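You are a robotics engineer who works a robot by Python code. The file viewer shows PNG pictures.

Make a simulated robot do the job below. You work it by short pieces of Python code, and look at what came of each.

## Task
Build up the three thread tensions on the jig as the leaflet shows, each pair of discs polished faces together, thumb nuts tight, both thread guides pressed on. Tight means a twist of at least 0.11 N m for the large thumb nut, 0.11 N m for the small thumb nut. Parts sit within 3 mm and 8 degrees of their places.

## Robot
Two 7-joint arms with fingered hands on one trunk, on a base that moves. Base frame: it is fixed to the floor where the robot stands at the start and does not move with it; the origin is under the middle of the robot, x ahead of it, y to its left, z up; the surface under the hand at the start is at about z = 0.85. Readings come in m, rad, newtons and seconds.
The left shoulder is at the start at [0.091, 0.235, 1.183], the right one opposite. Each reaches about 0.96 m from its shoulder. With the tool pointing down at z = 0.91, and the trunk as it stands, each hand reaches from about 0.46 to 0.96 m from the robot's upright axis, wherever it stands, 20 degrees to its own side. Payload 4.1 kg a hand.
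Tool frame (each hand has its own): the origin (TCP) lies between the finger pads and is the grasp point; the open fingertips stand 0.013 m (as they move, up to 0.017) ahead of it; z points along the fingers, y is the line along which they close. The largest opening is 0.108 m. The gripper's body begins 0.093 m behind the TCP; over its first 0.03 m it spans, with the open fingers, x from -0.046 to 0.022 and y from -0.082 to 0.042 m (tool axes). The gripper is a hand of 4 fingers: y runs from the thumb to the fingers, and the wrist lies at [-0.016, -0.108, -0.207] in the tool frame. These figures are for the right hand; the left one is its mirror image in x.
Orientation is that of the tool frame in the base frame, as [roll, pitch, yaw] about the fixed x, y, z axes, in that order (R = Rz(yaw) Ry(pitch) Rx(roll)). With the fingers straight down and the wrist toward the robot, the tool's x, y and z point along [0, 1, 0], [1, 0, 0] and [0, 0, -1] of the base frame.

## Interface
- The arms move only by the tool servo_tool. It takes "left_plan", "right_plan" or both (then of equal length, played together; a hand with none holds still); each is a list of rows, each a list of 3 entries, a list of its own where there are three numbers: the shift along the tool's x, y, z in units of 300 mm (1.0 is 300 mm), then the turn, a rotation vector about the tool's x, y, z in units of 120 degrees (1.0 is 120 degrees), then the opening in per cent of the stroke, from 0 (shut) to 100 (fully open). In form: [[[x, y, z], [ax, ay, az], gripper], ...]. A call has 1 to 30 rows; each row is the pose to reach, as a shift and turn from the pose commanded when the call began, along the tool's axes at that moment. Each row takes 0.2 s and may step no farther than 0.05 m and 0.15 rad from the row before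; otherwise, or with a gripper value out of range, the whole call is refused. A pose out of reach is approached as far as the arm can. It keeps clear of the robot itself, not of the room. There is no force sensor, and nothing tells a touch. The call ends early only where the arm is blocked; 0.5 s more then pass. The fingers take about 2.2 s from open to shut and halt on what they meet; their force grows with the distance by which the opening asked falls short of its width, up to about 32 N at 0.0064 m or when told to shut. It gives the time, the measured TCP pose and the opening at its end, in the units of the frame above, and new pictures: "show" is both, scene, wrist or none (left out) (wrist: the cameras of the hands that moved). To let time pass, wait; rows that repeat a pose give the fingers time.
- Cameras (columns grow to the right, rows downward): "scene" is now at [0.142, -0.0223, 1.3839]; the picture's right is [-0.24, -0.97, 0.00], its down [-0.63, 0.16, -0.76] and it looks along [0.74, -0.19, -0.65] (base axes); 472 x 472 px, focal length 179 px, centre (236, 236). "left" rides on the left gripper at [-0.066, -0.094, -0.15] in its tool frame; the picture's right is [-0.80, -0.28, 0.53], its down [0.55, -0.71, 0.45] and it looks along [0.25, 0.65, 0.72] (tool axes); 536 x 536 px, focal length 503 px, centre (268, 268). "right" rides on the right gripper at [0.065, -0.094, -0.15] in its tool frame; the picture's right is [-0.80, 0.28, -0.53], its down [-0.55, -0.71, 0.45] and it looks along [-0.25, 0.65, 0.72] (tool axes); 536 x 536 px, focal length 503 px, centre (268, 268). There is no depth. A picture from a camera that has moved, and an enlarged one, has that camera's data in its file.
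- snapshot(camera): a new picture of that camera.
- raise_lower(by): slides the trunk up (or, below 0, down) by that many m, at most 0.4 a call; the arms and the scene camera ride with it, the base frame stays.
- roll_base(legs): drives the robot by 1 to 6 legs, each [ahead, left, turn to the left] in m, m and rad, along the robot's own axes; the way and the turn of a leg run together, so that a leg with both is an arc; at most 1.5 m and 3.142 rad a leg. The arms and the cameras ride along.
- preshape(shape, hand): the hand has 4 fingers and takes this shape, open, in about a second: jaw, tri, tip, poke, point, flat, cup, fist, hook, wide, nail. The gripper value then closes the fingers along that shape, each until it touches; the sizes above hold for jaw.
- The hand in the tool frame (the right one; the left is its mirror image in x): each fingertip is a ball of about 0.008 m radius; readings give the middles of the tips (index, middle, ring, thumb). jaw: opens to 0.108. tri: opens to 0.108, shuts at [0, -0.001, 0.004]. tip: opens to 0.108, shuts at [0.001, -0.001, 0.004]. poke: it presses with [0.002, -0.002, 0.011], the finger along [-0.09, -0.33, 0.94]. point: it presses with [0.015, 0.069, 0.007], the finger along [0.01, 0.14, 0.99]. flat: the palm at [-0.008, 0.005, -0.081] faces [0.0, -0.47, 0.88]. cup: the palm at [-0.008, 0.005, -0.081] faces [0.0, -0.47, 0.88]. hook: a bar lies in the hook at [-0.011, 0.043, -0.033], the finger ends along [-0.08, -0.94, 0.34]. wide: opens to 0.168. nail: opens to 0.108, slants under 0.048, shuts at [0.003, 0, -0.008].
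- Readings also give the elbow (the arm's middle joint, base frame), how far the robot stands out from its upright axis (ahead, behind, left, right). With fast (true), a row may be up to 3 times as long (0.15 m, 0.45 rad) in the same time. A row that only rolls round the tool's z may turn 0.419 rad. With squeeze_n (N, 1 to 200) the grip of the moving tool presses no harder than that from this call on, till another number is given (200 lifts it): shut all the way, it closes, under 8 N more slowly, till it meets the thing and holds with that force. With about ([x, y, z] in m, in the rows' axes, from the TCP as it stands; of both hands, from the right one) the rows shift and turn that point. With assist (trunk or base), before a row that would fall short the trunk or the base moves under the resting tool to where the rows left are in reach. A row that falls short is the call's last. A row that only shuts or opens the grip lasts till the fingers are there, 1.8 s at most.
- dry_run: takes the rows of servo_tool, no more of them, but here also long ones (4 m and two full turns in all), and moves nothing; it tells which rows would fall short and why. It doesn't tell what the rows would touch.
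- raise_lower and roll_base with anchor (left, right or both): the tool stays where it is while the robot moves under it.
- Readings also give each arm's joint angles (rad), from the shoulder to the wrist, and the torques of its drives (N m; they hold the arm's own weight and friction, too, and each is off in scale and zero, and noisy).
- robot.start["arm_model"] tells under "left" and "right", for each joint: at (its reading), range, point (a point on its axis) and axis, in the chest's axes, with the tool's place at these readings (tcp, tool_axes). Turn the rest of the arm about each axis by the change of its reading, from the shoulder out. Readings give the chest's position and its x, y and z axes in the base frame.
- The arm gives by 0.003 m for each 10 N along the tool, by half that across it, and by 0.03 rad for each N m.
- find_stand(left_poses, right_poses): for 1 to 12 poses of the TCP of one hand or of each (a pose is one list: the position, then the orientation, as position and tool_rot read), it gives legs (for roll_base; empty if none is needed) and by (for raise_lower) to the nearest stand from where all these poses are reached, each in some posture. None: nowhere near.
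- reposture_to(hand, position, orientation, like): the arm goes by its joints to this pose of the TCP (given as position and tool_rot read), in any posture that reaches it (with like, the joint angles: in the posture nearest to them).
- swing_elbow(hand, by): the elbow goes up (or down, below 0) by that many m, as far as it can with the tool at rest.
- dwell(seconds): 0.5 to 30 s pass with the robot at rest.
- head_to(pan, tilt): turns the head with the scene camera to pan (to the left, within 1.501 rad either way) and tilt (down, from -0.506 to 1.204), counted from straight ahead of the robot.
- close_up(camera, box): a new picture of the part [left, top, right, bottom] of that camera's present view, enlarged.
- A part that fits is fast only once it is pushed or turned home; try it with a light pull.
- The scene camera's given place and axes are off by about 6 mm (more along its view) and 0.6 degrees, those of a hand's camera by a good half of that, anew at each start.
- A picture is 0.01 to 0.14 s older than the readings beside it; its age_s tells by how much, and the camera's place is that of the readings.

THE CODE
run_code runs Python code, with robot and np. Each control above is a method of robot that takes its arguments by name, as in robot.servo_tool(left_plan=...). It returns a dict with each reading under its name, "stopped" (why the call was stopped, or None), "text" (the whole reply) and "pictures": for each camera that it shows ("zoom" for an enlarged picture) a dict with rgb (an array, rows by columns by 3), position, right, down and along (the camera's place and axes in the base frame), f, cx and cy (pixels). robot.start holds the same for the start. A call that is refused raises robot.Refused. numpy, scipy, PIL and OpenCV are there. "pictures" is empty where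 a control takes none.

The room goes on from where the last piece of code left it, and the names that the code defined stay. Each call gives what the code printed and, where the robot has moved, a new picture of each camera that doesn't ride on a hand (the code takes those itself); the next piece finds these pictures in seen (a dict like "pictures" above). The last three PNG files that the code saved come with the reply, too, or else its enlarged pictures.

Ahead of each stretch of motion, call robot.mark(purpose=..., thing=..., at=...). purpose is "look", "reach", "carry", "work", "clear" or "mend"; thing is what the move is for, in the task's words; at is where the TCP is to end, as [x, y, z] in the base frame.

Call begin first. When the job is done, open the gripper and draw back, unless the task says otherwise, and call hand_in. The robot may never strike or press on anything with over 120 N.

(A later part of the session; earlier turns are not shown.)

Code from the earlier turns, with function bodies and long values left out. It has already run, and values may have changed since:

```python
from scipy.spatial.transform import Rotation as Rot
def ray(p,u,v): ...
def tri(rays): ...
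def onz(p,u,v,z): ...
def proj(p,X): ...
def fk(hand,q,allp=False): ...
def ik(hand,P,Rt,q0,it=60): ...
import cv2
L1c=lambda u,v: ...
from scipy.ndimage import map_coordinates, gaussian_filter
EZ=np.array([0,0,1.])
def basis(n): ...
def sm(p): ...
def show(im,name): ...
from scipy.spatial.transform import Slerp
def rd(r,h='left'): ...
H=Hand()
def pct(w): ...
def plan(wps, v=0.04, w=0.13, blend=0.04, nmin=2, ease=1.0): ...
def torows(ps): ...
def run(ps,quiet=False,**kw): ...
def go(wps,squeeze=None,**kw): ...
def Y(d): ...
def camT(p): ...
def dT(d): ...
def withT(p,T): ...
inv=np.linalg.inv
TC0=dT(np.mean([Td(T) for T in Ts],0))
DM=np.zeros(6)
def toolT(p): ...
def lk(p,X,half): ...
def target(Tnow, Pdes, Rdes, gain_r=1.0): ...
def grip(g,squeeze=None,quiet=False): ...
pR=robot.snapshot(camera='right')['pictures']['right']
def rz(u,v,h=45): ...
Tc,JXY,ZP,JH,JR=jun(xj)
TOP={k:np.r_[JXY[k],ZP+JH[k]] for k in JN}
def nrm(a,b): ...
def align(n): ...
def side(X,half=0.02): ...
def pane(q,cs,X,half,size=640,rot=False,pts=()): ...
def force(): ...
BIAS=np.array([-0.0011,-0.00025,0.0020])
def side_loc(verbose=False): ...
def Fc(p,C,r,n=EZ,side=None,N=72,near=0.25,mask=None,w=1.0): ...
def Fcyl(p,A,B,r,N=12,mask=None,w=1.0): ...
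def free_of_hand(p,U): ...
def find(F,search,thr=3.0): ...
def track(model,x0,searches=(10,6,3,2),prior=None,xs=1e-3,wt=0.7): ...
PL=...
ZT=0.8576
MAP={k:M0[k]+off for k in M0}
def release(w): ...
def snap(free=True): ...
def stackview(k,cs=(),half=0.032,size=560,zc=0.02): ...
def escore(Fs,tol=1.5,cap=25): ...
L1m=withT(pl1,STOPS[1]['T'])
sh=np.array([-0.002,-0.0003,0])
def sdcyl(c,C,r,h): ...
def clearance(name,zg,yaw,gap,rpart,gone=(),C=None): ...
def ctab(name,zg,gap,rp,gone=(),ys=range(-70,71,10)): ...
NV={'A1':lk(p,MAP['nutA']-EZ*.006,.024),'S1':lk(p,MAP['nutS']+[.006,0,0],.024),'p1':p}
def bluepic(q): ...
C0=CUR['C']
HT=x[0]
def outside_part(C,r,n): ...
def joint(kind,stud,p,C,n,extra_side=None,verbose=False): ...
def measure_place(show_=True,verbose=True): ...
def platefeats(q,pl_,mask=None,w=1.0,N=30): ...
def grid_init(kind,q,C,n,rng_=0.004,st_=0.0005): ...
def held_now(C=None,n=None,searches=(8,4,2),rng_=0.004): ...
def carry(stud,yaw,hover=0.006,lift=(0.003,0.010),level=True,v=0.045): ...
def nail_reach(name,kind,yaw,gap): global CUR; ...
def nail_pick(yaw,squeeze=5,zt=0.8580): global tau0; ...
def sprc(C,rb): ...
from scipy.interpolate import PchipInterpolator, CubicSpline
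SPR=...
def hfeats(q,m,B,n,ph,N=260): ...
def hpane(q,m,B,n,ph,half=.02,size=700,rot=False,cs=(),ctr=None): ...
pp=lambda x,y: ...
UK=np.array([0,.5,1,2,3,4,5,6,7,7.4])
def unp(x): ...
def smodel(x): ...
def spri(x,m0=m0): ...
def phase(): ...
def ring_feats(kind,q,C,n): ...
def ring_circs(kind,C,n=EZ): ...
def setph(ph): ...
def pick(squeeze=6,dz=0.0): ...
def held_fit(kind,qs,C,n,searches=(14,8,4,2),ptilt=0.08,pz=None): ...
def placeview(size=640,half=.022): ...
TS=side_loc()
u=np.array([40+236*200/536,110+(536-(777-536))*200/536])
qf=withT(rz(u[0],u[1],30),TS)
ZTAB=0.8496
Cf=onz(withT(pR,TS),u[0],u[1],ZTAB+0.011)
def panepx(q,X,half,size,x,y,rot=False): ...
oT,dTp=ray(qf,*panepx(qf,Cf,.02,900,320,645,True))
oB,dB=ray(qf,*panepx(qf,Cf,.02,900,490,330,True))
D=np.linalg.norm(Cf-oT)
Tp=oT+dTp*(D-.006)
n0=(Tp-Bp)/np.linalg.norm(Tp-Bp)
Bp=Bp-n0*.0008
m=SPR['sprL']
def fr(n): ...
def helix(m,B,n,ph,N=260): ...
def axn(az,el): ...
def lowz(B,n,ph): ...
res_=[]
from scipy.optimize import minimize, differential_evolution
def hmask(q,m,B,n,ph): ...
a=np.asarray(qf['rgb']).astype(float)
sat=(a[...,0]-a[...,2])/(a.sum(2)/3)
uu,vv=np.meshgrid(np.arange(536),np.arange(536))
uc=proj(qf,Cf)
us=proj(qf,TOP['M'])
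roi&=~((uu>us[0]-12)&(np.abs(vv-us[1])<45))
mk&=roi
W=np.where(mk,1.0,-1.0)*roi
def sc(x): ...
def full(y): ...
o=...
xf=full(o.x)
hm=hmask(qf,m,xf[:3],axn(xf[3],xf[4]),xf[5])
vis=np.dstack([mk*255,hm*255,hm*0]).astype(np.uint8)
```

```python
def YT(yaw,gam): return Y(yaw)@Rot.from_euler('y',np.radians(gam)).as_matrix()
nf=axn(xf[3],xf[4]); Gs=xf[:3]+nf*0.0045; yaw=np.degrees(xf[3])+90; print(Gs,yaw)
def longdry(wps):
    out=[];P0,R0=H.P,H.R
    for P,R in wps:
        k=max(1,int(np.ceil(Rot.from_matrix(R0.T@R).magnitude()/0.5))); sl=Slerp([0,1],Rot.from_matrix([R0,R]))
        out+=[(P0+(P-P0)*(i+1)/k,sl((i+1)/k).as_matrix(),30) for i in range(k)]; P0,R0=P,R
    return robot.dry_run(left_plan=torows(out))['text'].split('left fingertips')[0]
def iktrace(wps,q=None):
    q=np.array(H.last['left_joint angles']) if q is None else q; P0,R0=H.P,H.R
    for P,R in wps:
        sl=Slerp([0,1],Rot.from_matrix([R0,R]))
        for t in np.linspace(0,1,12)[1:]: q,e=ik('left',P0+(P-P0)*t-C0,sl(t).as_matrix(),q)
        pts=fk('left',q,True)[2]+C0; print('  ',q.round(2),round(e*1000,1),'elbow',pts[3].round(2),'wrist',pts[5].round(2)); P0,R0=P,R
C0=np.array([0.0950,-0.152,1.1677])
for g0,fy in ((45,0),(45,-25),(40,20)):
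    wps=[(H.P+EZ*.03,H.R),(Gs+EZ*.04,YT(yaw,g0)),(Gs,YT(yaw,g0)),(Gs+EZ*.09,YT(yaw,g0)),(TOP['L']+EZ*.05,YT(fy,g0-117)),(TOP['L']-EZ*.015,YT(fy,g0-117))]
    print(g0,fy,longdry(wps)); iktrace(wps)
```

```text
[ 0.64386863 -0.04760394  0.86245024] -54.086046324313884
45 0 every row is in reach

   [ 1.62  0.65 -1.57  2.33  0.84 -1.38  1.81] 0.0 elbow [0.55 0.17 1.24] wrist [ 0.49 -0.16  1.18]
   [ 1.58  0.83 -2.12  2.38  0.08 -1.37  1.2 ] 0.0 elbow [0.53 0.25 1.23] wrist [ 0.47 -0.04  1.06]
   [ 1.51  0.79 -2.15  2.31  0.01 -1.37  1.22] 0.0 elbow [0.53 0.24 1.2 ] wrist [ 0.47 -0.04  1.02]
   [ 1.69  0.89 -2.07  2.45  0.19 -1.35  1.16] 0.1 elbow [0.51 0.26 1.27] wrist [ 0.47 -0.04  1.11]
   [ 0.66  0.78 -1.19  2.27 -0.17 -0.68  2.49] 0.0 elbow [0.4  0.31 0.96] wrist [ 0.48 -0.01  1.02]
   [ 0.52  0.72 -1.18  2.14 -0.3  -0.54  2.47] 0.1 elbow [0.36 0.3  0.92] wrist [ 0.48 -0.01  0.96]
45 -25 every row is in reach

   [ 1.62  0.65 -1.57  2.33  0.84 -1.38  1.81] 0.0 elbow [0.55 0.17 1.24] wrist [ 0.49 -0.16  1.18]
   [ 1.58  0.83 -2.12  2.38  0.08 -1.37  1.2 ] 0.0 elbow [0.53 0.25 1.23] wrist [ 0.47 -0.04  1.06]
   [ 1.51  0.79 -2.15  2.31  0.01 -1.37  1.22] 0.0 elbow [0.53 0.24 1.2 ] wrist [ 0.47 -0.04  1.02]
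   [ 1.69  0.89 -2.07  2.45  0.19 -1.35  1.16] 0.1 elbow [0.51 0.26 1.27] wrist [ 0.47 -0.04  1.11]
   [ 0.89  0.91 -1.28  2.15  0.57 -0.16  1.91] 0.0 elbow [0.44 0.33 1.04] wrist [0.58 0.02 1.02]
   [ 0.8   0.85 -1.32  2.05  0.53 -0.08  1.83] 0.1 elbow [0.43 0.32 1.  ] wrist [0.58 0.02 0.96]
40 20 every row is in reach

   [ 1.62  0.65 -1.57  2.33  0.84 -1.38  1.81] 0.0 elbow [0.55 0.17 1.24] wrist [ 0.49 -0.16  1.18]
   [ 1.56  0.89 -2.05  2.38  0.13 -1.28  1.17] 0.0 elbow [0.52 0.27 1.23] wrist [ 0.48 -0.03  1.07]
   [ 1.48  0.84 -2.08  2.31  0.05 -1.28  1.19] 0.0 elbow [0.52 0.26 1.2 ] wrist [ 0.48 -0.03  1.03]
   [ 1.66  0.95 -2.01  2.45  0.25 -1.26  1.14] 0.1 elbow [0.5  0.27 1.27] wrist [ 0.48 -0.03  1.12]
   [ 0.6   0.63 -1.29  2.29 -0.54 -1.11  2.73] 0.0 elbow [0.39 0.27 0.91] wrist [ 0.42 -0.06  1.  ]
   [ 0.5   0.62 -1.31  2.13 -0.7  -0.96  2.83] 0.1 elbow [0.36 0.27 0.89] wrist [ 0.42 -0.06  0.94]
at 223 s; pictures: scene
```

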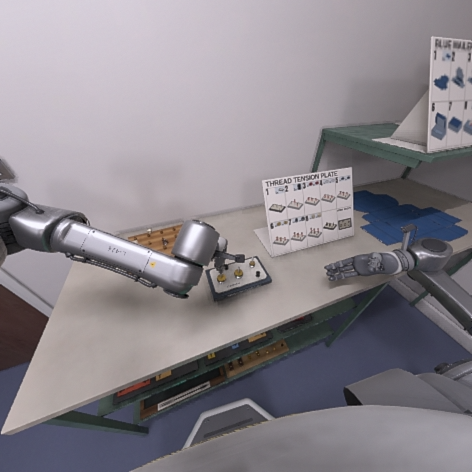

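```python
robot.mark(purpose='mend',thing='large spring',at=Gs.round(4).tolist())
GT=np.array([0.0,-0.0005,0.0034]); Rg=YT(yaw,45)
P=Gs-Rg@GT-BIAS+EZ*0.032
r=go([(H.P+EZ*.03,H.R,pct(.02)),(np.r_[P[:2],0.955],Rg,pct(.035)),(P,Rg,pct(.035))],v=0.04,blend=0.03)
print(r['left_elbow'],r['left_joint angles'])
p=snap(); T=toolT(p); TS=side_loc(True); q=lk(p,Gs,0.028); qf2=withT(side(Gs,0.03),TS)
show(np.hstack([hpane(q,m,xf[:3],nf,xf[5],half=.028),hpane(qf2,m,xf[:3],nf,xf[5],half=.028,rot=True)]),'a.png')
```

```text
t 226.6 rows 13 cmd [ 0.6433 -0.0492  0.8949] err mm [-1.8  1.4  1.8] mrad [ 1. -3.  0.] w 0.0315 tips [[-0.5, 24.5, 5.0], [8.6, -4.2, -50.4], [26.6, -7.8, -59.8], [2.0, -25.6, 2.9]]
[0.5233, 0.2544, 1.2162] [1.548, 0.84, -2.094, 2.388, 0.061, -1.395, 1.176]
side 7 [-0.2  0.1  0.3 -0.5 -0.4 -0.6] rms 1.27
at 227 s; pictures: scene, a.png
```

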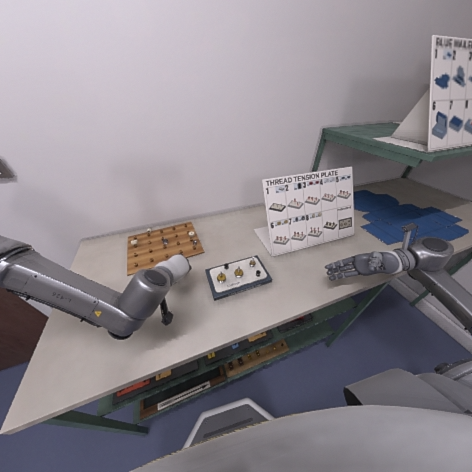

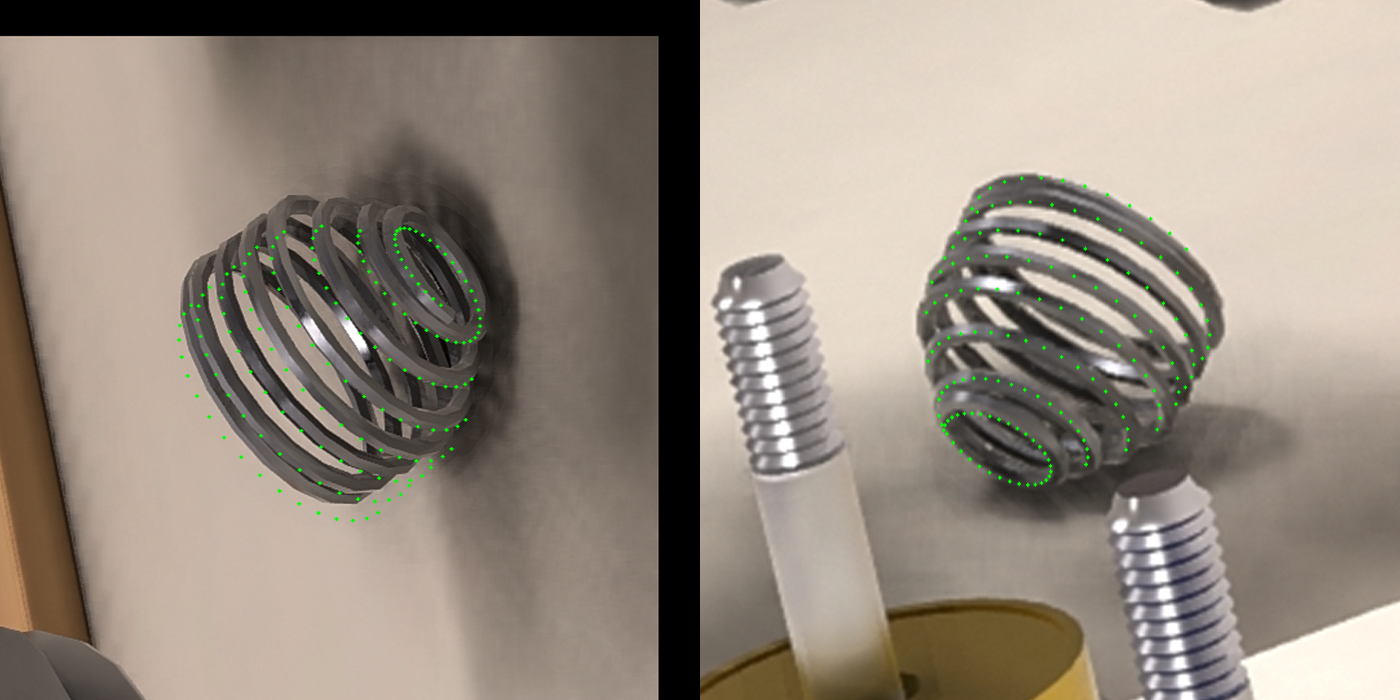

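```python
def wireness(q,k=61):
    a=gaussian_filter(np.asarray(q['rgb']).astype(np.float32),(1,1,0)); L=np.log(a.mean(2)+10)
    bg=cv2.morphologyEx(L,cv2.MORPH_CLOSE,cv2.getStructuringElement(cv2.MORPH_ELLIPSE,(k,k))); bg=gaussian_filter(bg,6)
    return np.clip((bg-L-0.22)/0.12,-1,1)
def hscore(qs,Ws,m,B,n,ph):
    s=0
    for q_,W_ in zip(qs,Ws):
        hm=hmask(q_,m,B,n,ph); s+=W_[hm].sum()/hm.sum()
    return s
Wl=wireness(q,41); Wr=wireness(qf2,25)
def f(y):
    B=xf[:3]+y[:3]; n=axn(y[3],y[4]); return -hscore([q,qf2],[Wl,Wr],m,B,n,y[5])-0.25*escore(hfeats(q,m,B,n,y[5],120))
o=differential_evolution(f,[(-.004,.004)]*3+[(xf[3]-.2,xf[3]+.2),(xf[4]-.2,xf[4]+.15),(0,6.28)],seed=2,maxiter=70,popsize=10,tol=1e-4,polish=False)
x0=np.r_[xf[:3]+o.x[:3],o.x[3:]]; print(o.fun,x0[:3].round(4),np.degrees(x0[3:]).round(1))
xg,info=track(lambda x:hfeats(q,m,x[:3],axn(x[3],x[4]),x[5],200)+hfeats(qf2,m,x[:3],axn(x[3],x[4]),x[5],200),x0,(4,3,2),xs=np.array([1e-3]*3+[.05]*3)); print(xg[:3].round(4),np.degrees(xg[3:]).round(1),info,lowz(xg[:3],axn(xg[3],xg[4]),xg[5]))
nf=axn(xg[3],xg[4])
show(np.hstack([hpane(q,m,xg[:3],nf,xg[5],half=.018,size=600),hpane(qf2,m,xg[:3],nf,xg[5],half=.018,size=600,rot=True)]),'a.png')
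```

```text
-1.9102911641171023 [ 0.6479 -0.0477  0.8642] [-147.8  -31.6  267.3]
[ 0.6478 -0.0474  0.8645] [-147.1  -32.1  253.3] [(47, 91), (50, 102), (46, 100), (46, 92)] 0.8489874380056894
at 227 s; pictures: a.png
```

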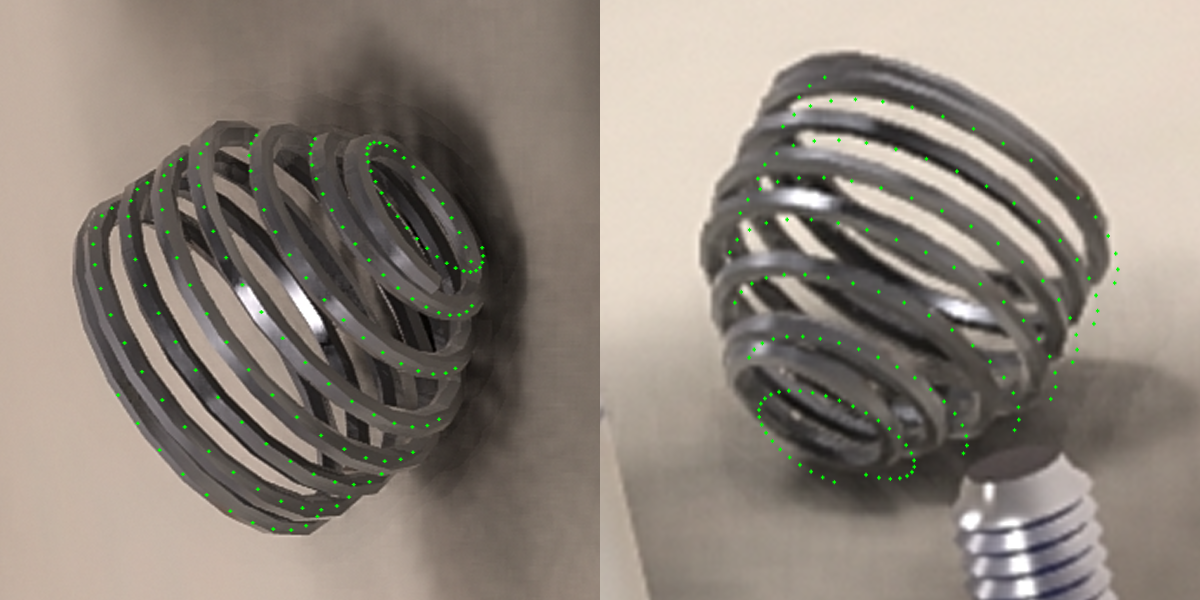

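```python
def hfeats(q,m,B,n,ph,N=260):
    X,T,o,u=helix(m,B,n,ph,N); v=q['position']-B; v/=np.linalg.norm(v); s=np.cross(T,v); ns=np.linalg.norm(s,axis=1); s/=ns[:,None]
    vh=v-n*(v@n); vh/=np.linalg.norm(vh)
    keep=((o@vh>-0.15)|((u<1.0)&(v@n>0.15)))&(ns>0.35)
    return [dict(p=q,X=X+k*m['w']*s,T=T,keep=keep,mask=None,w=0.6) for k in (1,-1)]
def scanfit(qq,x00,pos_sig=.002):
    out=[]
    for ph0 in np.arange(0,2*np.pi,np.pi/8):
      for k in (0,-1):
        dphi=(ph0-x00[5])%(2*np.pi)/(2*np.pi)+k     # turning the helix = sliding it along its axis
        n=axn(x00[3],x00[4]); x0=np.r_[x00[:3]+n*dphi*.0027,x00[3:5],ph0]
        x,info=track(lambda x:hfeats(qq,m,x[:3],axn(x[3],x[4]),x[5],160),x0,(5,3,2),prior=lambda x:(x[:3]-x00[:3])/pos_sig,xs=np.array([1e-3]*3+[.05]*3))
        out.append((sum(i[0] for i in info),x))
    out.sort(key=lambda t:-t[0]); print([(t[0],round(np.degrees(t[1][5])%360)) for t in out[:6]]); return out[0][1]
xl=scanfit(q,xg); xr=scanfit(qf2,np.r_[xf[:3],xg[3:]])
for x in (xl,xr): print(x[:3].round(4),np.degrees(x[3:]).round(1),lowz(x[:3],axn(x[3],x[4]),x[5]).round(4))
mid=lambda x:x[:3]+axn(x[3],x[4])*.005
print(tri([(q['position'],(mid(xl)-q['position'])/np.linalg.norm(mid(xl)-q['position'])),(qf2['position'],(mid(xr)-qf2['position'])/np.linalg.norm(mid(xr)-qf2['position']))]))
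show(np.hstack([hpane(q,m,xl[:3],axn(*xl[3:5]),xl[5],half=.018,size=600),hpane(qf2,m,xr[:3],axn(*xr[3:5]),xr[5],half=.018,size=600,rot=True)]),'a.png')
```

```text
[(98, 213), (95, 188), (92, 148), (91, 239), (91, 261), (88, 202)]
[(111, 58), (102, 39), (102, 318), (101, 20), (101, 38), (101, 269)]
[ 0.6477 -0.0474  0.8647] [-147.4  -31.2  213.2] 0.8493
[ 0.6486 -0.0453  0.8662] [-154.4  -36.9   58.4] 0.8502
(array([ 0.64403878, -0.04953162,  0.86311851]), [np.float64(0.0009306169889717885), np.float64(0.0009306169889720237)])
at 227 s; pictures: a.png
```

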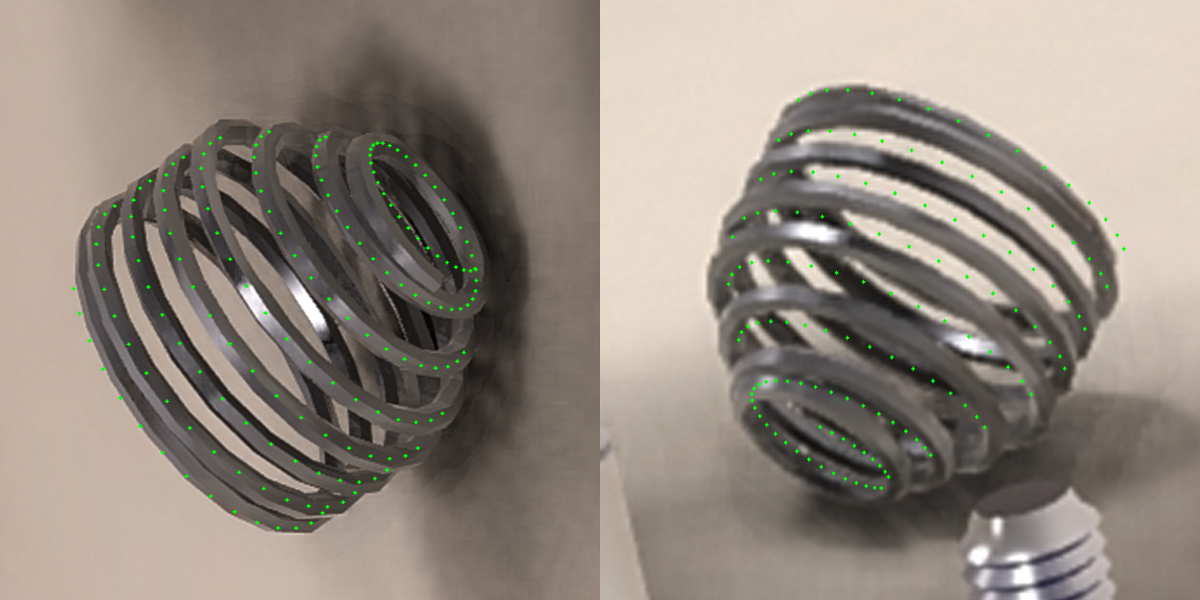

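```python
Gs=np.array([0.6441,-0.0496,0.8625]); yaw=-58; Rg=YT(yaw,48)
P,R=target(T,Gs-Rg@np.array([0.0003,-0.0003,0.0036]),Rg,gain_r=0)
tau0=np.array(H.last['left_joint torques'])
r=go([(np.r_[P[:2],0.55*H.P[2]+0.45*P[2]],R,H.g),(P,R,H.g)],v=0.012,blend=0.004); print(force())
p=snap(); qa_=lk(p,Gs,0.028); a=hpane(qa_,m,xl[:3],axn(*xl[3:5]),xl[5],half=.025,size=530)
if np.linalg.norm(rd(r)[0]-H.P-BIAS)<0.003:
    r=grip(0,squeeze=5)
p=snap(); T=toolT(p); q=lk(p,Gs,0.028); qf2=withT(side(Gs,0.03),side_loc())
show(np.hstack([a,hpane(q,m,xl[:3],axn(*xl[3:5]),xl[5],half=.025,size=530),pane(qf2,[],Gs,.025,530,rot=True)]),'a.png')
```

```text
t 227.9 rows 5 cmd [ 0.6429 -0.0516  0.8627] err mm [-0.3  1.7  0.7] mrad [0. 0. 1.] w 0.0324 tips [[-0.5, 24.5, 5.0], [8.6, -4.2, -50.4], [26.6, -7.8, -59.8], [1.5, -25.4, 2.7]]
[ 0.  -0.1 -0.1]
t 229.2 rows 1 cmd [ 0.6429 -0.0516  0.8627] err mm [-0.2  1.7  0.7] mrad [0. 0. 1.] w 0.0178 tips [[-1.6, 16.0, 4.9], [9.3, -3.8, -55.6], [27.3, -7.9, -62.8], [1.1, -18.0, 2.9]]
at 229 s; pictures: scene, a.png
```

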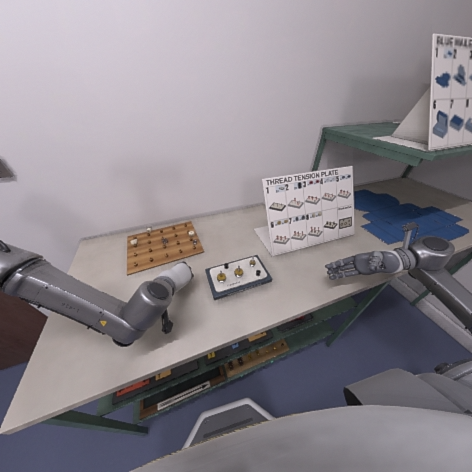

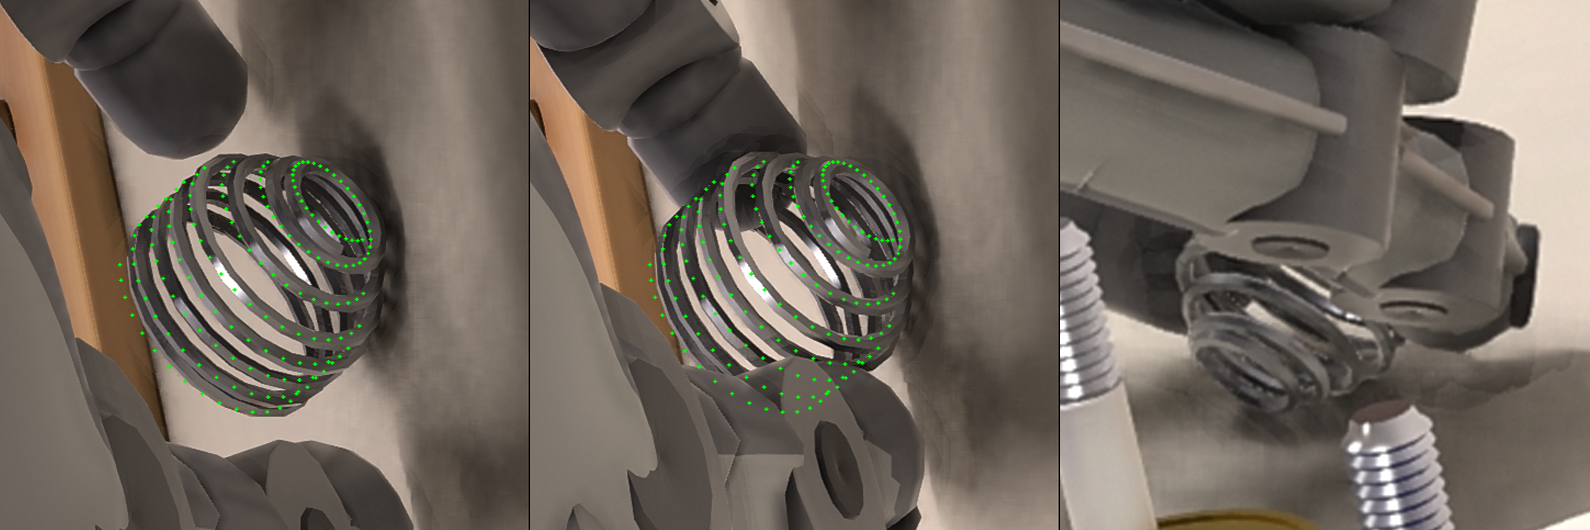

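```python
HP_=[((0,.017,.003),.009),((0,-.018,.003),.009),((0,.026,-.016),.010),((0,-.03,-.016),.013),((0,-.045,-.045),.016),((0,.036,-.04),.011),((.01,.002,-.04),.011),((.028,.0,-.05),.011),((.028,.03,-.055),.011),((.01,.03,-.045),.011),
     ((.036,.025,-.10),.018),((.036,-.02,-.11),.018),((-.008,.025,-.10),.018),((.0,-.06,-.09),.025),((.03,-.06,-.13),.025),((-.066,-.094,-.155),.026),((.016,-.075,-.165),.045),((.016,-.108,-.207),.052),((.016,-.14,-.25),.052)]
JOBJ={'L':(.016,.017),'M':(.016,.017),'R':(.0115,.017),'pB':(.008,.019),'pF':(.008,.019)}
def hand_clear(P,R,skip=None,HPs=None):
    best=(9,'')
    for i,(c,rr) in enumerate(HP_ if HPs is None else HPs):
        X=P+R@np.array(c)
        if X[0]>0.34: best=min(best,(X[2]-ZTAB-rr,'table%d'%i))
        best=min(best,((1.008-0.083*X[1]-0.004)-X[0]-rr,'wall%d'%i))
        a=PL[2]; d=X[:2]-PL[:2]; l=np.abs([d@[np.cos(a),np.sin(a)],d@[-np.sin(a),np.cos(a)]])
        v=np.r_[l-[.064,.105],X[2]-ZP]; best=min(best,(np.linalg.norm(np.maximum(v,0))+min(v.max(),0)-rr,'jig%d'%i))
        for k,(r_,h_) in JOBJ.items():
            for r2,h2 in ((r_,h_),(.003,JH[k])):
                if k==skip and i<2: continue
                aa=np.hypot(*(X[:2]-JXY[k]))-r2; b=X[2]-ZP-h2; best=min(best,(np.hypot(max(aa,0),max(b,0))+min(max(aa,b),0)-rr,k+str(i)))
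    return round(best[0]*1000,1),best[1]
nl=axn(*xl[3:5]); CUR=dict(kind='sprL',stud='L',Ct=(inv(T)@np.r_[xl[:3],1])[:3],nt=T[:3,:3].T@nl)
a_,b_=fr(nl); CUR['pht']=T[:3,:3].T@(a_*np.cos(xl[5])+b_*np.sin(xl[5])); CUR['phw']=None
print(CUR['Ct'],CUR['nt'])
Rf=YT(-12,-74); Rf=align(Rf@CUR['nt'])@Rf
Pf=TOP['L']+EZ*0.010-Rf@CUR['Ct']-BIAS
Rm=Slerp([0,1],Rot.from_matrix([H.R,Rf]))
wps=[(H.P+EZ*0.05,H.R,0),(np.r_[0.63,-0.08,0.975],Rm(0.35).as_matrix(),0),(Pf+EZ*0.03,Rf,0),(Pf,Rf,0)]
ps=plan(wps,v=0.03,w=0.13,blend=0.025); print(len(ps),[hand_clear(P+BIAS,R) for P,R,g in ps[::2]])
for dz in (0,.02,.028): print(dz,hand_clear(Pf+BIAS-EZ*dz,Rf,'L'))
print(robot.dry_run(left_plan=torows(ps))['text'][:200]); iktrace([(w[0],w[1]) for w in wps])
```

```text
[ 0.0045926  -0.00057242  0.00506104] [-0.9571268   0.00825769 -0.28955154]
22 [(np.float64(11.6), 'table0'), (np.float64(57.8), 'table1'), (np.float64(75.4), 'table1'), (np.float64(94.5), 'table1'), (np.float64(106.3), 'jig0'), (np.float64(100.3), 'jig0'), (np.float64(87.3), 'L0'), (np.float64(67.1), 'L1'), (np.float64(48.8), 'L1'), (np.float64(39.1), 'L1'), (np.float64(17.4), 'L1')]
0 (np.float64(24.9), 'L3')
0.02 (np.float64(19.0), 'L3')
0.028 (np.float64(12.2), 'jig8')
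every row is in reach
left fingertips at the last pose, as now bent (base frame): [[0.603, -0.215, 0.937], [0.597, -0.153, 0.945], [0.596, -0.14, 0.93], [0.571, -0.207, 0.936]]
   [ 1.57  0.85 -2.11  2.4   0.02 -1.37  1.13] 0.0 elbow [0.52 0.25 1.23] wrist [ 0.46 -0.04  1.06]
   [ 1.56  1.14 -1.82  2.42  0.35 -0.82  1.43] 0.0 elbow [0.46 0.34 1.26] wrist [0.52 0.02 1.15]
   [ 0.67  0.82 -1.14  2.2   0.12 -0.38  2.22] 0.0 elbow [0.4  0.32 0.97] wrist [0.53 0.01 1.01]
   [ 0.61  0.8  -1.15  2.14  0.08 -0.33  2.19] 0.0 elbow [0.39 0.32 0.95] wrist [0.53 0.01 0.98]
at 229 s; pictures: scene
```

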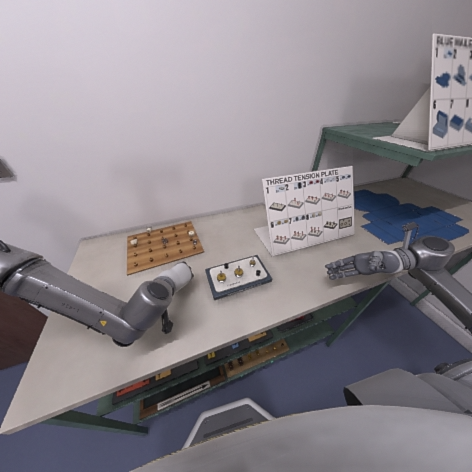

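```python
Rf=YT(-22,-74); Rf=align(Rf@CUR['nt'])@Rf
Pf=TOP['L']+EZ*0.010-Rf@CUR['Ct']-BIAS
Rm=Slerp([0,1],Rot.from_matrix([H.R,Rf]))
wps=[(H.P+EZ*0.05,H.R,0),(np.r_[0.63,-0.08,0.975],Rm(0.35).as_matrix(),0),(Pf+EZ*0.03,Rf,0),(Pf,Rf,0)]
robot.mark(purpose='carry',thing='large spring',at=(Pf+BIAS-EZ*.028).round(4).tolist())
r=go(wps,v=0.03,w=0.13,blend=0.025); print(r['left_elbow'],r['left_joint angles'])
p=snap(); T=toolT(p); TS=side_loc(True); C=(T@np.r_[CUR['Ct'],1])[:3]; n=T[:3,:3]@CUR['nt']
ql=lk(p,C,0.03); qs=withT(side(C,0.03),TS); cs=[(TOP['L'],JR[0]),(TOP['L']-EZ*HT,.003)]
show(np.hstack([hpane(ql,m,C,n,phase(),half=.028,cs=cs,ctr=C),hpane(qs,m,C,n,phase(),half=.028,cs=cs,ctr=C,rot=True)]),'a.png')
```

```text
t 234.0 rows 22 cmd [ 0.5909 -0.209   0.9357] err mm [0.5 0.1 3.1] mrad [-2.  5.  3.] w 0.0173 tips [[-1.6, 16.0, 4.9], [9.4, -2.8, -60.7], [26.9, -5.9, -68.7], [1.1, -18.0, 2.9]]
[0.4134, 0.3255, 0.9959] [0.74, 0.855, -1.216, 2.119, 0.482, -0.168, 1.885]
side 7 [-0.3  0.1  0.3 -0.7 -0.  -0.4] rms 1.25
at 234 s; pictures: scene, a.png
```

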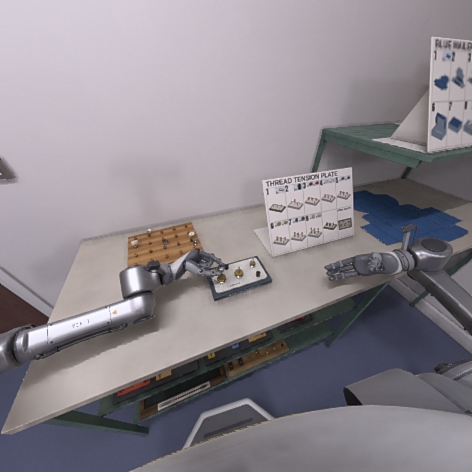

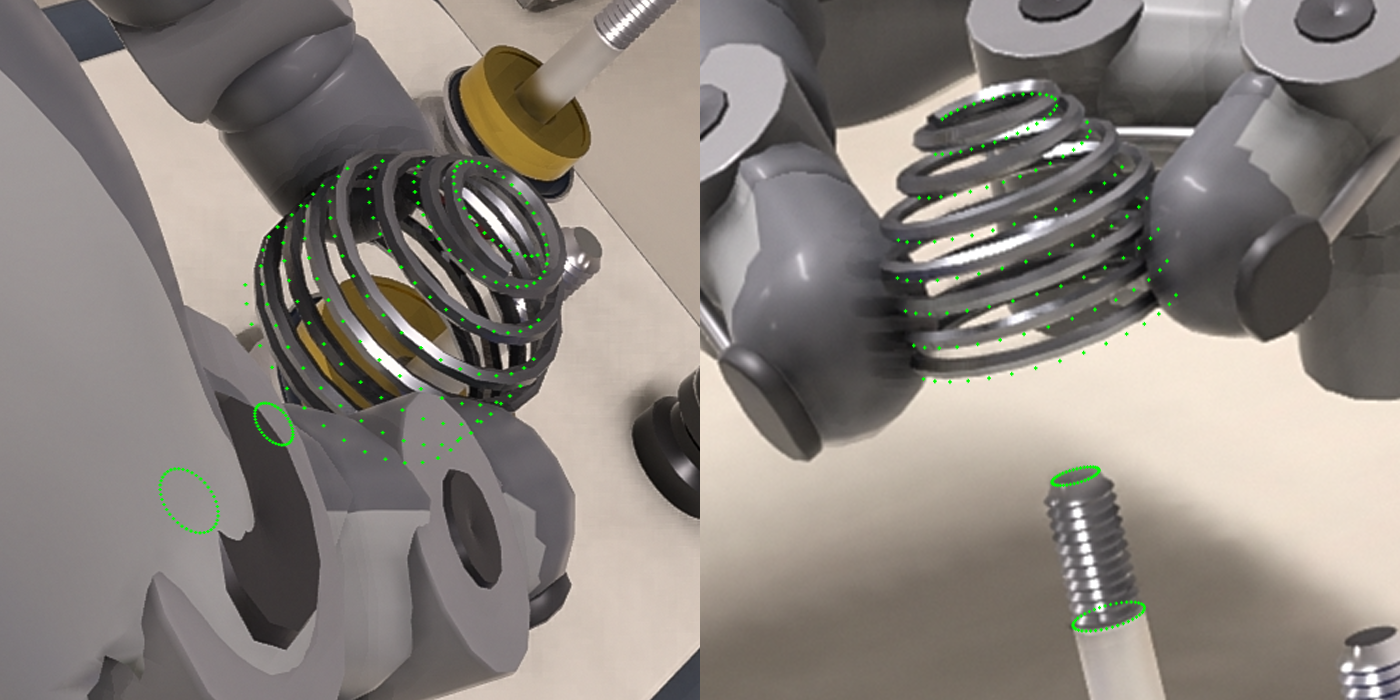

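```python
def left_loc2(p,names,sp=.001,sr=.003,mask=free_of_hand,searches=(20,10,5,2)):
    T0=toolT(p); M=TC0@dT(DM); qs_=[]
    for k in names:
        u=proj(p,TOP[k][None])
        if ((u>6)&(u<530)).all(): qs_.append((k,lk(p,TOP[k]-EZ*.006,0.018)))
    def jf(Tn):
        out=[]
        for k,q in qs_:
            q=withT(q,Tn)
            if k[0]=='p': out+=[Fc(q,np.r_[JXY[k],ZP+.0188],.0059,N=36,mask=mask),Fc(q,np.r_[JXY[k],ZP],.008,side='near',N=48,mask=mask)]
            else: out+=[Fc(q,TOP[k],JR[0],N=24,mask=mask),Fc(q,TOP[k]-EZ*HT,.003,side='near',N=36,mask=mask)]+Fcyl(q,TOP[k]-EZ*(HT+.001),TOP[k]-EZ*.025,.003,10,mask=mask)
        return out
    y,info=track(lambda y:jf(T0@dT(y)@M),np.zeros(6),searches,prior=lambda y:y/np.array([sp]*3+[sr]*3))
    print('left loc',(y*1000).round(1),[k for k,_ in qs_],info); return withT(p,T0@dT(y)@M)
pL=left_loc2(p,['M','R','pF','pB']); T=toolT(pL); print('tool-cmd-bias',((T[:3,3]-H.P-BIAS)*1000).round(1))
ql=withT(ql,camT(pL)); C=(T@np.r_[CUR['Ct'],1])[:3]; n=T[:3,:3]@CUR['nt']
ql2=lk(pL,C+n*.01,.02); qs2=withT(side(C+n*.01,.02),TS)
def hullc(B,n): return [(B+n*.0006,.0115,n),(B+n*.0095,.0115,n),(B+n*.0192,.0054,n),(B+n*.0192,.0041,n)]
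X=C+n*.01
show(np.hstack([pane(ql2,hullc(C,n),X,.018,700),pane(qs2,hullc(C,n),X,.018,700,rot=True)]),'a.png')
```

```text
left loc [-0.   0.8  1.4 -0.7  2.4  1.8] ['M', 'R', 'pF', 'pB'] [(23, 23), (16, 16), (6, 6), (3, 7), (21, 24), (11, 11)]
tool-cmd-bias [ 0.6 -1.6 -0. ]
at 234 s; pictures: a.png
```

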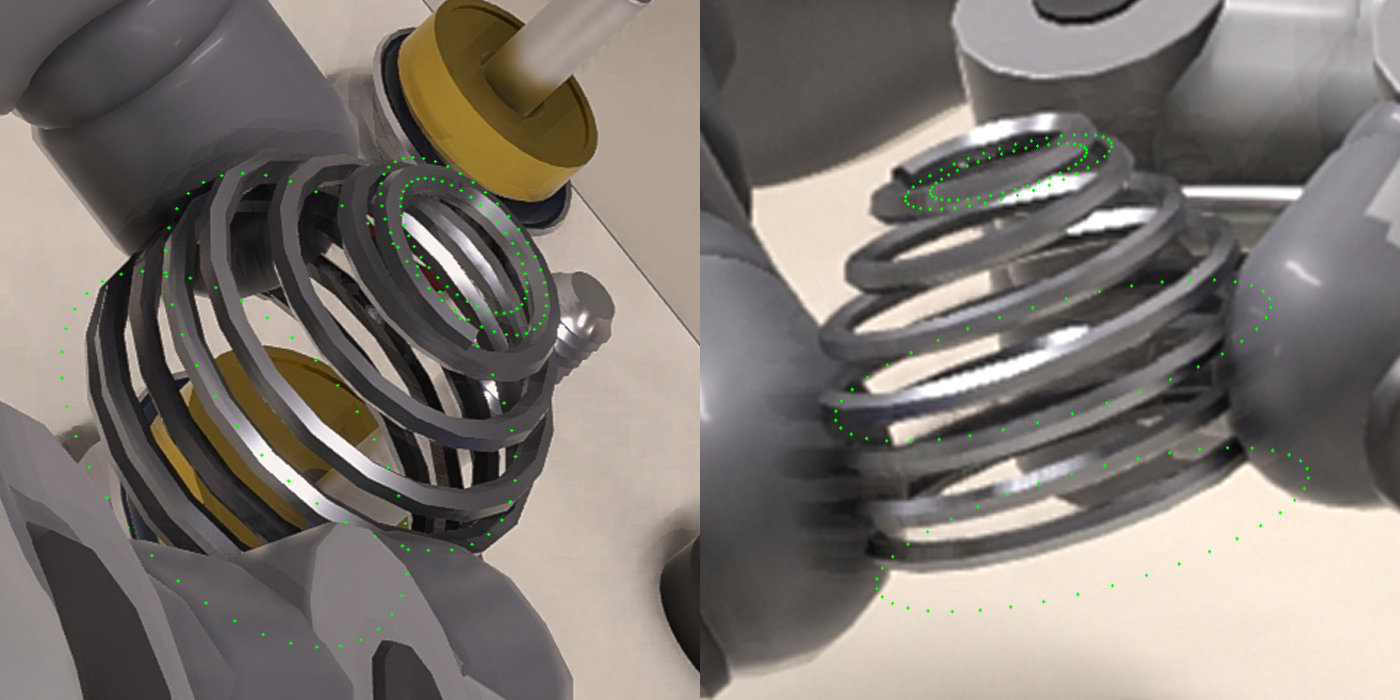

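```python
_find=find
def find(F,search,thr=3.0):
    if 'out' not in F: return _find(F,search,thr)
    p=F['p']; U=proj(p,F['X']); Tn=proj(p,F['X']+F['T']*1e-4)-U; Nn=np.c_[Tn[:,1],-Tn[:,0]]; Nn/=np.linalg.norm(Nn,axis=1)[:,None]+1e-12
    Nn*=np.sign(((proj(p,F['X']+F['out']*1e-4)-U)*Nn).sum(1))[:,None]
    n=p['rgb'].shape[0]; idx=np.nonzero(F['keep']&(U>search+2).all(1)&(U<n-search-3).all(1))[0]
    if len(idx)==0: return idx,np.zeros((0,2)),np.zeros((0,2))
    ss=np.arange(-search-1,search+1.01,0.5); P=U[idx,None,:]+ss[None,:,None]*Nn[idx,None,:]; im=sm(p)
    prof=map_coordinates(im[:,:,0]*2-im[:,:,2],[P[...,1]-0.5,P[...,0]-0.5],order=1)   # warm and bright outside the grey wire
    g=prof[:,2:]-prof[:,:-2]; sc=ss[1:-1]
    pk=np.zeros_like(g,bool); pk[:,1:-1]=(g[:,1:-1]>=g[:,:-2])&(g[:,1:-1]>g[:,2:])&(g[:,1:-1]>5)
    gw=np.where(pk,np.sqrt(np.abs(g))*np.exp(-0.5*(sc/search)**2),0); k=gw.argmax(1); ok=gw.max(1)>0; k=np.clip(k,1,len(sc)-2); ii=np.arange(len(idx))
    a,b,c=g[ii,k-1],g[ii,k],g[ii,k+1]; d=sc[k]+0.25*(a-c)/(a-2*b+c-1e-9)
    return idx[ok],(U[idx]+d[:,None]*Nn[idx])[ok],Nn[idx][ok]
def hfeats(q,m,B,n,ph,N=260):
    X,T,o,u=helix(m,B,n,ph,N); v=q['position']-B; v/=np.linalg.norm(v); s=np.cross(T,v); ns=np.linalg.norm(s,axis=1); s/=ns[:,None]
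    vh=v-n*(v@n); vh/=np.linalg.norm(vh)
    keep=((o@vh>-0.15)|((u<0.9)&(v@n>0.15)))&(ns>0.35)
    return [dict(p=q,X=X+k*m['w']*s,T=T,keep=keep,mask=None,w=0.6,out=k*s) for k in (1,-1)]
L_=lambda x,y:ray(ql2,*panepx(ql2,X,.018,700,x,y)); S_=lambda x,y:ray(qs2,*panepx(qs2,X,.018,700,x-700,y,True))
E,e1=tri([L_(480,338),S_(900,176)]); Tp,e2=tri([L_(462,258),S_(1000,160)]); print(E,e1,Tp,e2)
n1=EZ.copy(); B1=Tp-n1*.0188; a_,b_=basis(n1); ph1=np.arctan2((E-Tp)@b_,(E-Tp)@a_)
mA={k:np.copy(v) for k,v in m.items()}
qU=withT(NV['sA'],camT(NV['sA'])) if 'sA' in NV else None
def unp(x): return dict(r=x[6:16],z=x[16:26],w=x[26])
def smodel(x):
    mm=unp(x); nn=nrm(*x[4:6]); return hfeats(ql2,mm,x[:3],nn,x[3])+hfeats(qs2,mm,x[:3],nn,x[3])
def spri(x): return np.r_[(x[6:16]-mA['r'])/.0002,(x[16:25]-mA['z'][:9])/.0005,(x[25]-.0007)/.0001,np.diff(x[16:26]-mA['z'],2)/.0004,(x[26]-.00062)/.00004,(x[3]-ph1)/.1]
xh,info=track(smodel,np.r_[B1,ph1,0,0,mA['r'],mA['z'],mA['w']],(12,8,5,3,2),prior=spri,xs=np.r_[[1e-3]*3,[.05]*3,[1e-3]*21])
print('B-top',((xh[:3]-TOP['L'])*1000).round(2),'tilt',np.degrees(xh[4:6]).round(1),(xh[6:]*1000).round(1),info)
mB=unp(xh); nn=nrm(*xh[4:6])
show(np.hstack([hpane(ql2,mB,xh[:3],nn,xh[3],half=.018),hpane(qs2,mB,xh[:3],nn,xh[3],half=.018,rot=True)]),'a.png')
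```

```text
[ 0.5838394  -0.20947286  0.95135119] [np.float64(0.0001689146906658989), np.float64(0.00016891469066595907)] [ 0.58829394 -0.21276093  0.95124735] [np.float64(0.0003429378476612464), np.float64(0.0003429378476613162)]
B-top [-0.32 -0.66 10.64] tilt [0.6 0.1] [ 4.4  4.8  5.7  8.   9.9 10.7 10.9 11.  10.8 11.  19.1 18.3 17.4 14.8
 12.   9.4  6.9  4.4  1.8  0.7  0.6] [(35, 54), (28, 48), (25, 59), (38, 62)]
at 234 s; pictures: a.png
```

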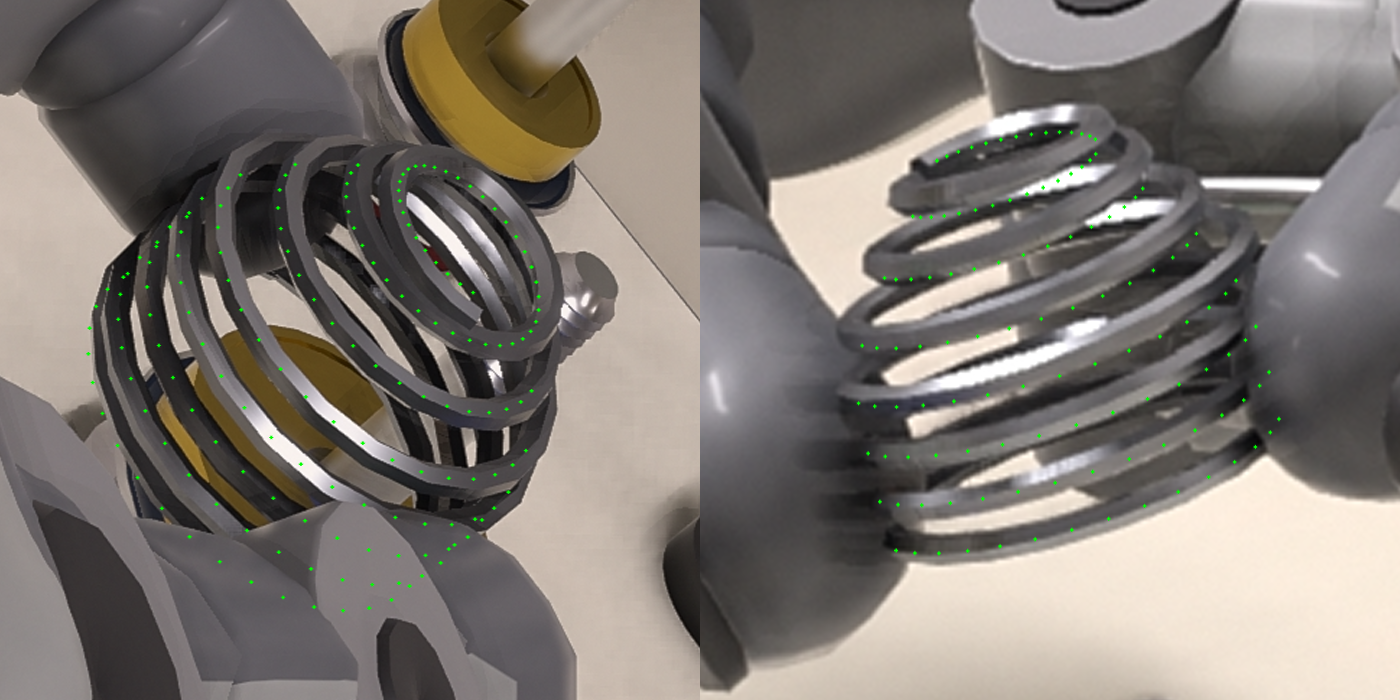

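```python
P=H.P+np.array([0.0001,0.0005,0]); R=H.R
print(hand_clear(P+BIAS-EZ*.031,R,'L'))
tau0=np.array(H.last['left_joint torques'])
r=run([(P-EZ*z,R,0) for z in (.004,.009,.013,.017,.021,.025,.029,.031)]); print(force(),r['left_elbow'])
p=snap(); T2=toolT(p); Bn=xh[:3]+[0.0001,0.0005,-.031]; ql2=lk(p,Bn+EZ*.01,.025); qs2=withT(side(Bn,.03),side_loc())
show(np.hstack([hpane(ql2,mB,Bn,nn,xh[3],half=.022,size=600),hpane(qs2,mB,Bn,nn,xh[3],half=.03,size=600,rot=True,ctr=Bn)]),'a.png')
```

```text
(np.float64(7.9), 'jig8')
t 236.0 rows 8 cmd [ 0.591  -0.2085  0.9047] err mm [-0.7  1.6  2.3] mrad [-1.  5.  1.] w 0.0173 tips [[-1.6, 16.0, 4.9], [9.4, -2.8, -60.7], [26.9, -5.9, -68.7], [0.5, -18.0, 3.0]]
[-0.7  1.  -0.1] [0.402, 0.3226, 0.9777]
at 236 s; pictures: scene, a.png
```

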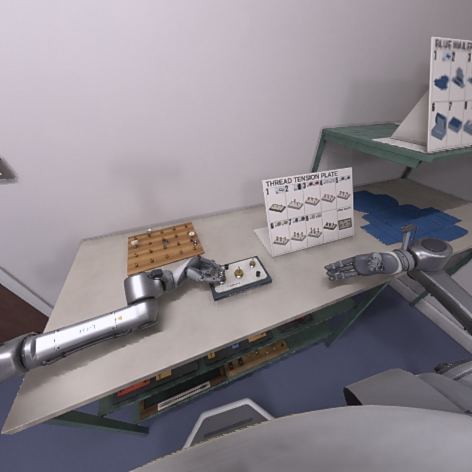

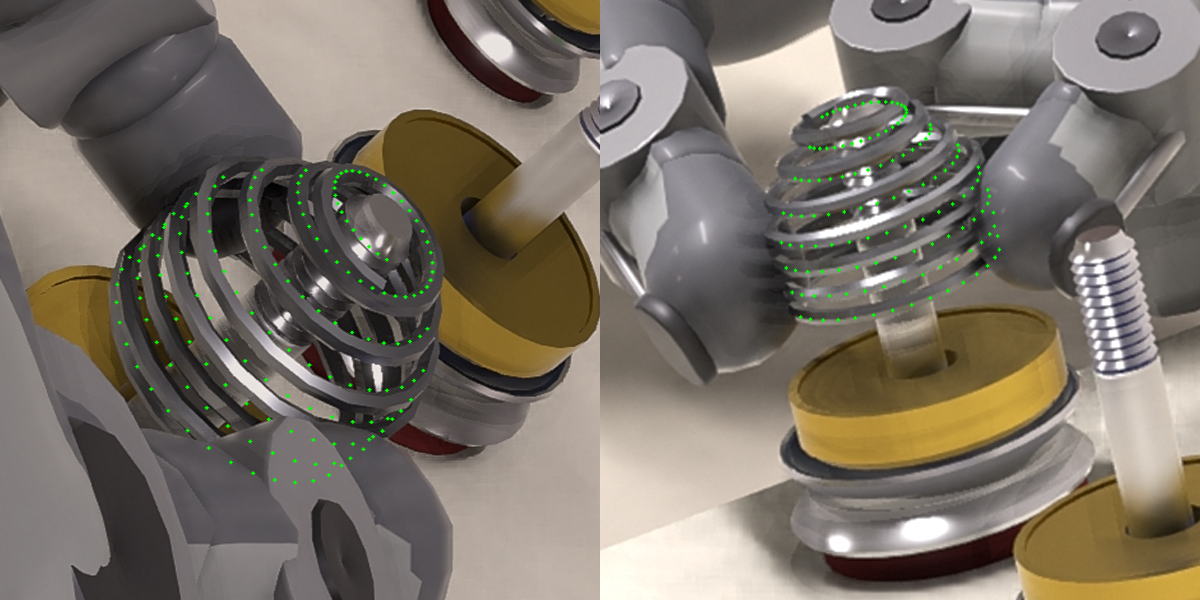

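```python
SPR['sprL']=mB
r=release(0.034); a=stackview('L',[],zc=.025)
MAP['sprB']=np.r_[onz(L1m,*L1c(288,990)[1],ZT+.0185)[:2]+sh[:2]*.5,ZT]; MAP['sprS']=np.r_[onz(NV['sS'],(1349-1200)*536/400,143*536/400,ZT+.0185)[:2],ZT]
CUR=dict(name='sprB',kind='sprL',yaw=-48)
P=np.r_[MAP['sprB'][:2],ZT+.038]-BIAS
robot.mark(purpose='reach',thing='large spring',at=(MAP['sprB']+EZ*.012).round(4).tolist())
wps=[(H.P+EZ*0.055,H.R,H.g),(np.r_[P[:2],0.955],Y(-48),pct(.033)),(P,Y(-48),pct(.033))]
print(min(hand_clear(P_+BIAS,R_,'L') for P_,R_,g in plan(wps,v=.04,blend=.025)))
r=go(wps,v=0.04,blend=0.025)
p=snap(); T=toolT(p); C=MAP['sprB']; q=lk(p,C+EZ*.009,.02); X=C+EZ*.009
show(np.hstack([cv2.resize(a,(700,700)),pane(q,hullc(C,EZ),X,.018,700)]),'a.png')
```

```text
t 237.7 rows 1 cmd [ 0.591  -0.2085  0.9047] err mm [-0.6  1.6  2.4] mrad [-1.  5.  3.] w 0.0335 tips [[-1.0, 24.7, 4.5], [10.0, -4.5, -51.1], [27.2, -8.2, -60.0], [1.2, -26.1, 2.8]]
(np.float64(17.4), 'jig7')
t 241.4 rows 16 cmd [ 0.8531 -0.0116  0.8936] err mm [-0.9  1.1  2.3] mrad [-5.  2. -0.] w 0.0335 tips [[-1.0, 24.7, 4.5], [10.0, -4.5, -51.1], [27.2, -8.2, -60.0], [1.2, -26.1, 2.8]]
at 241 s; pictures: scene, a.png
```

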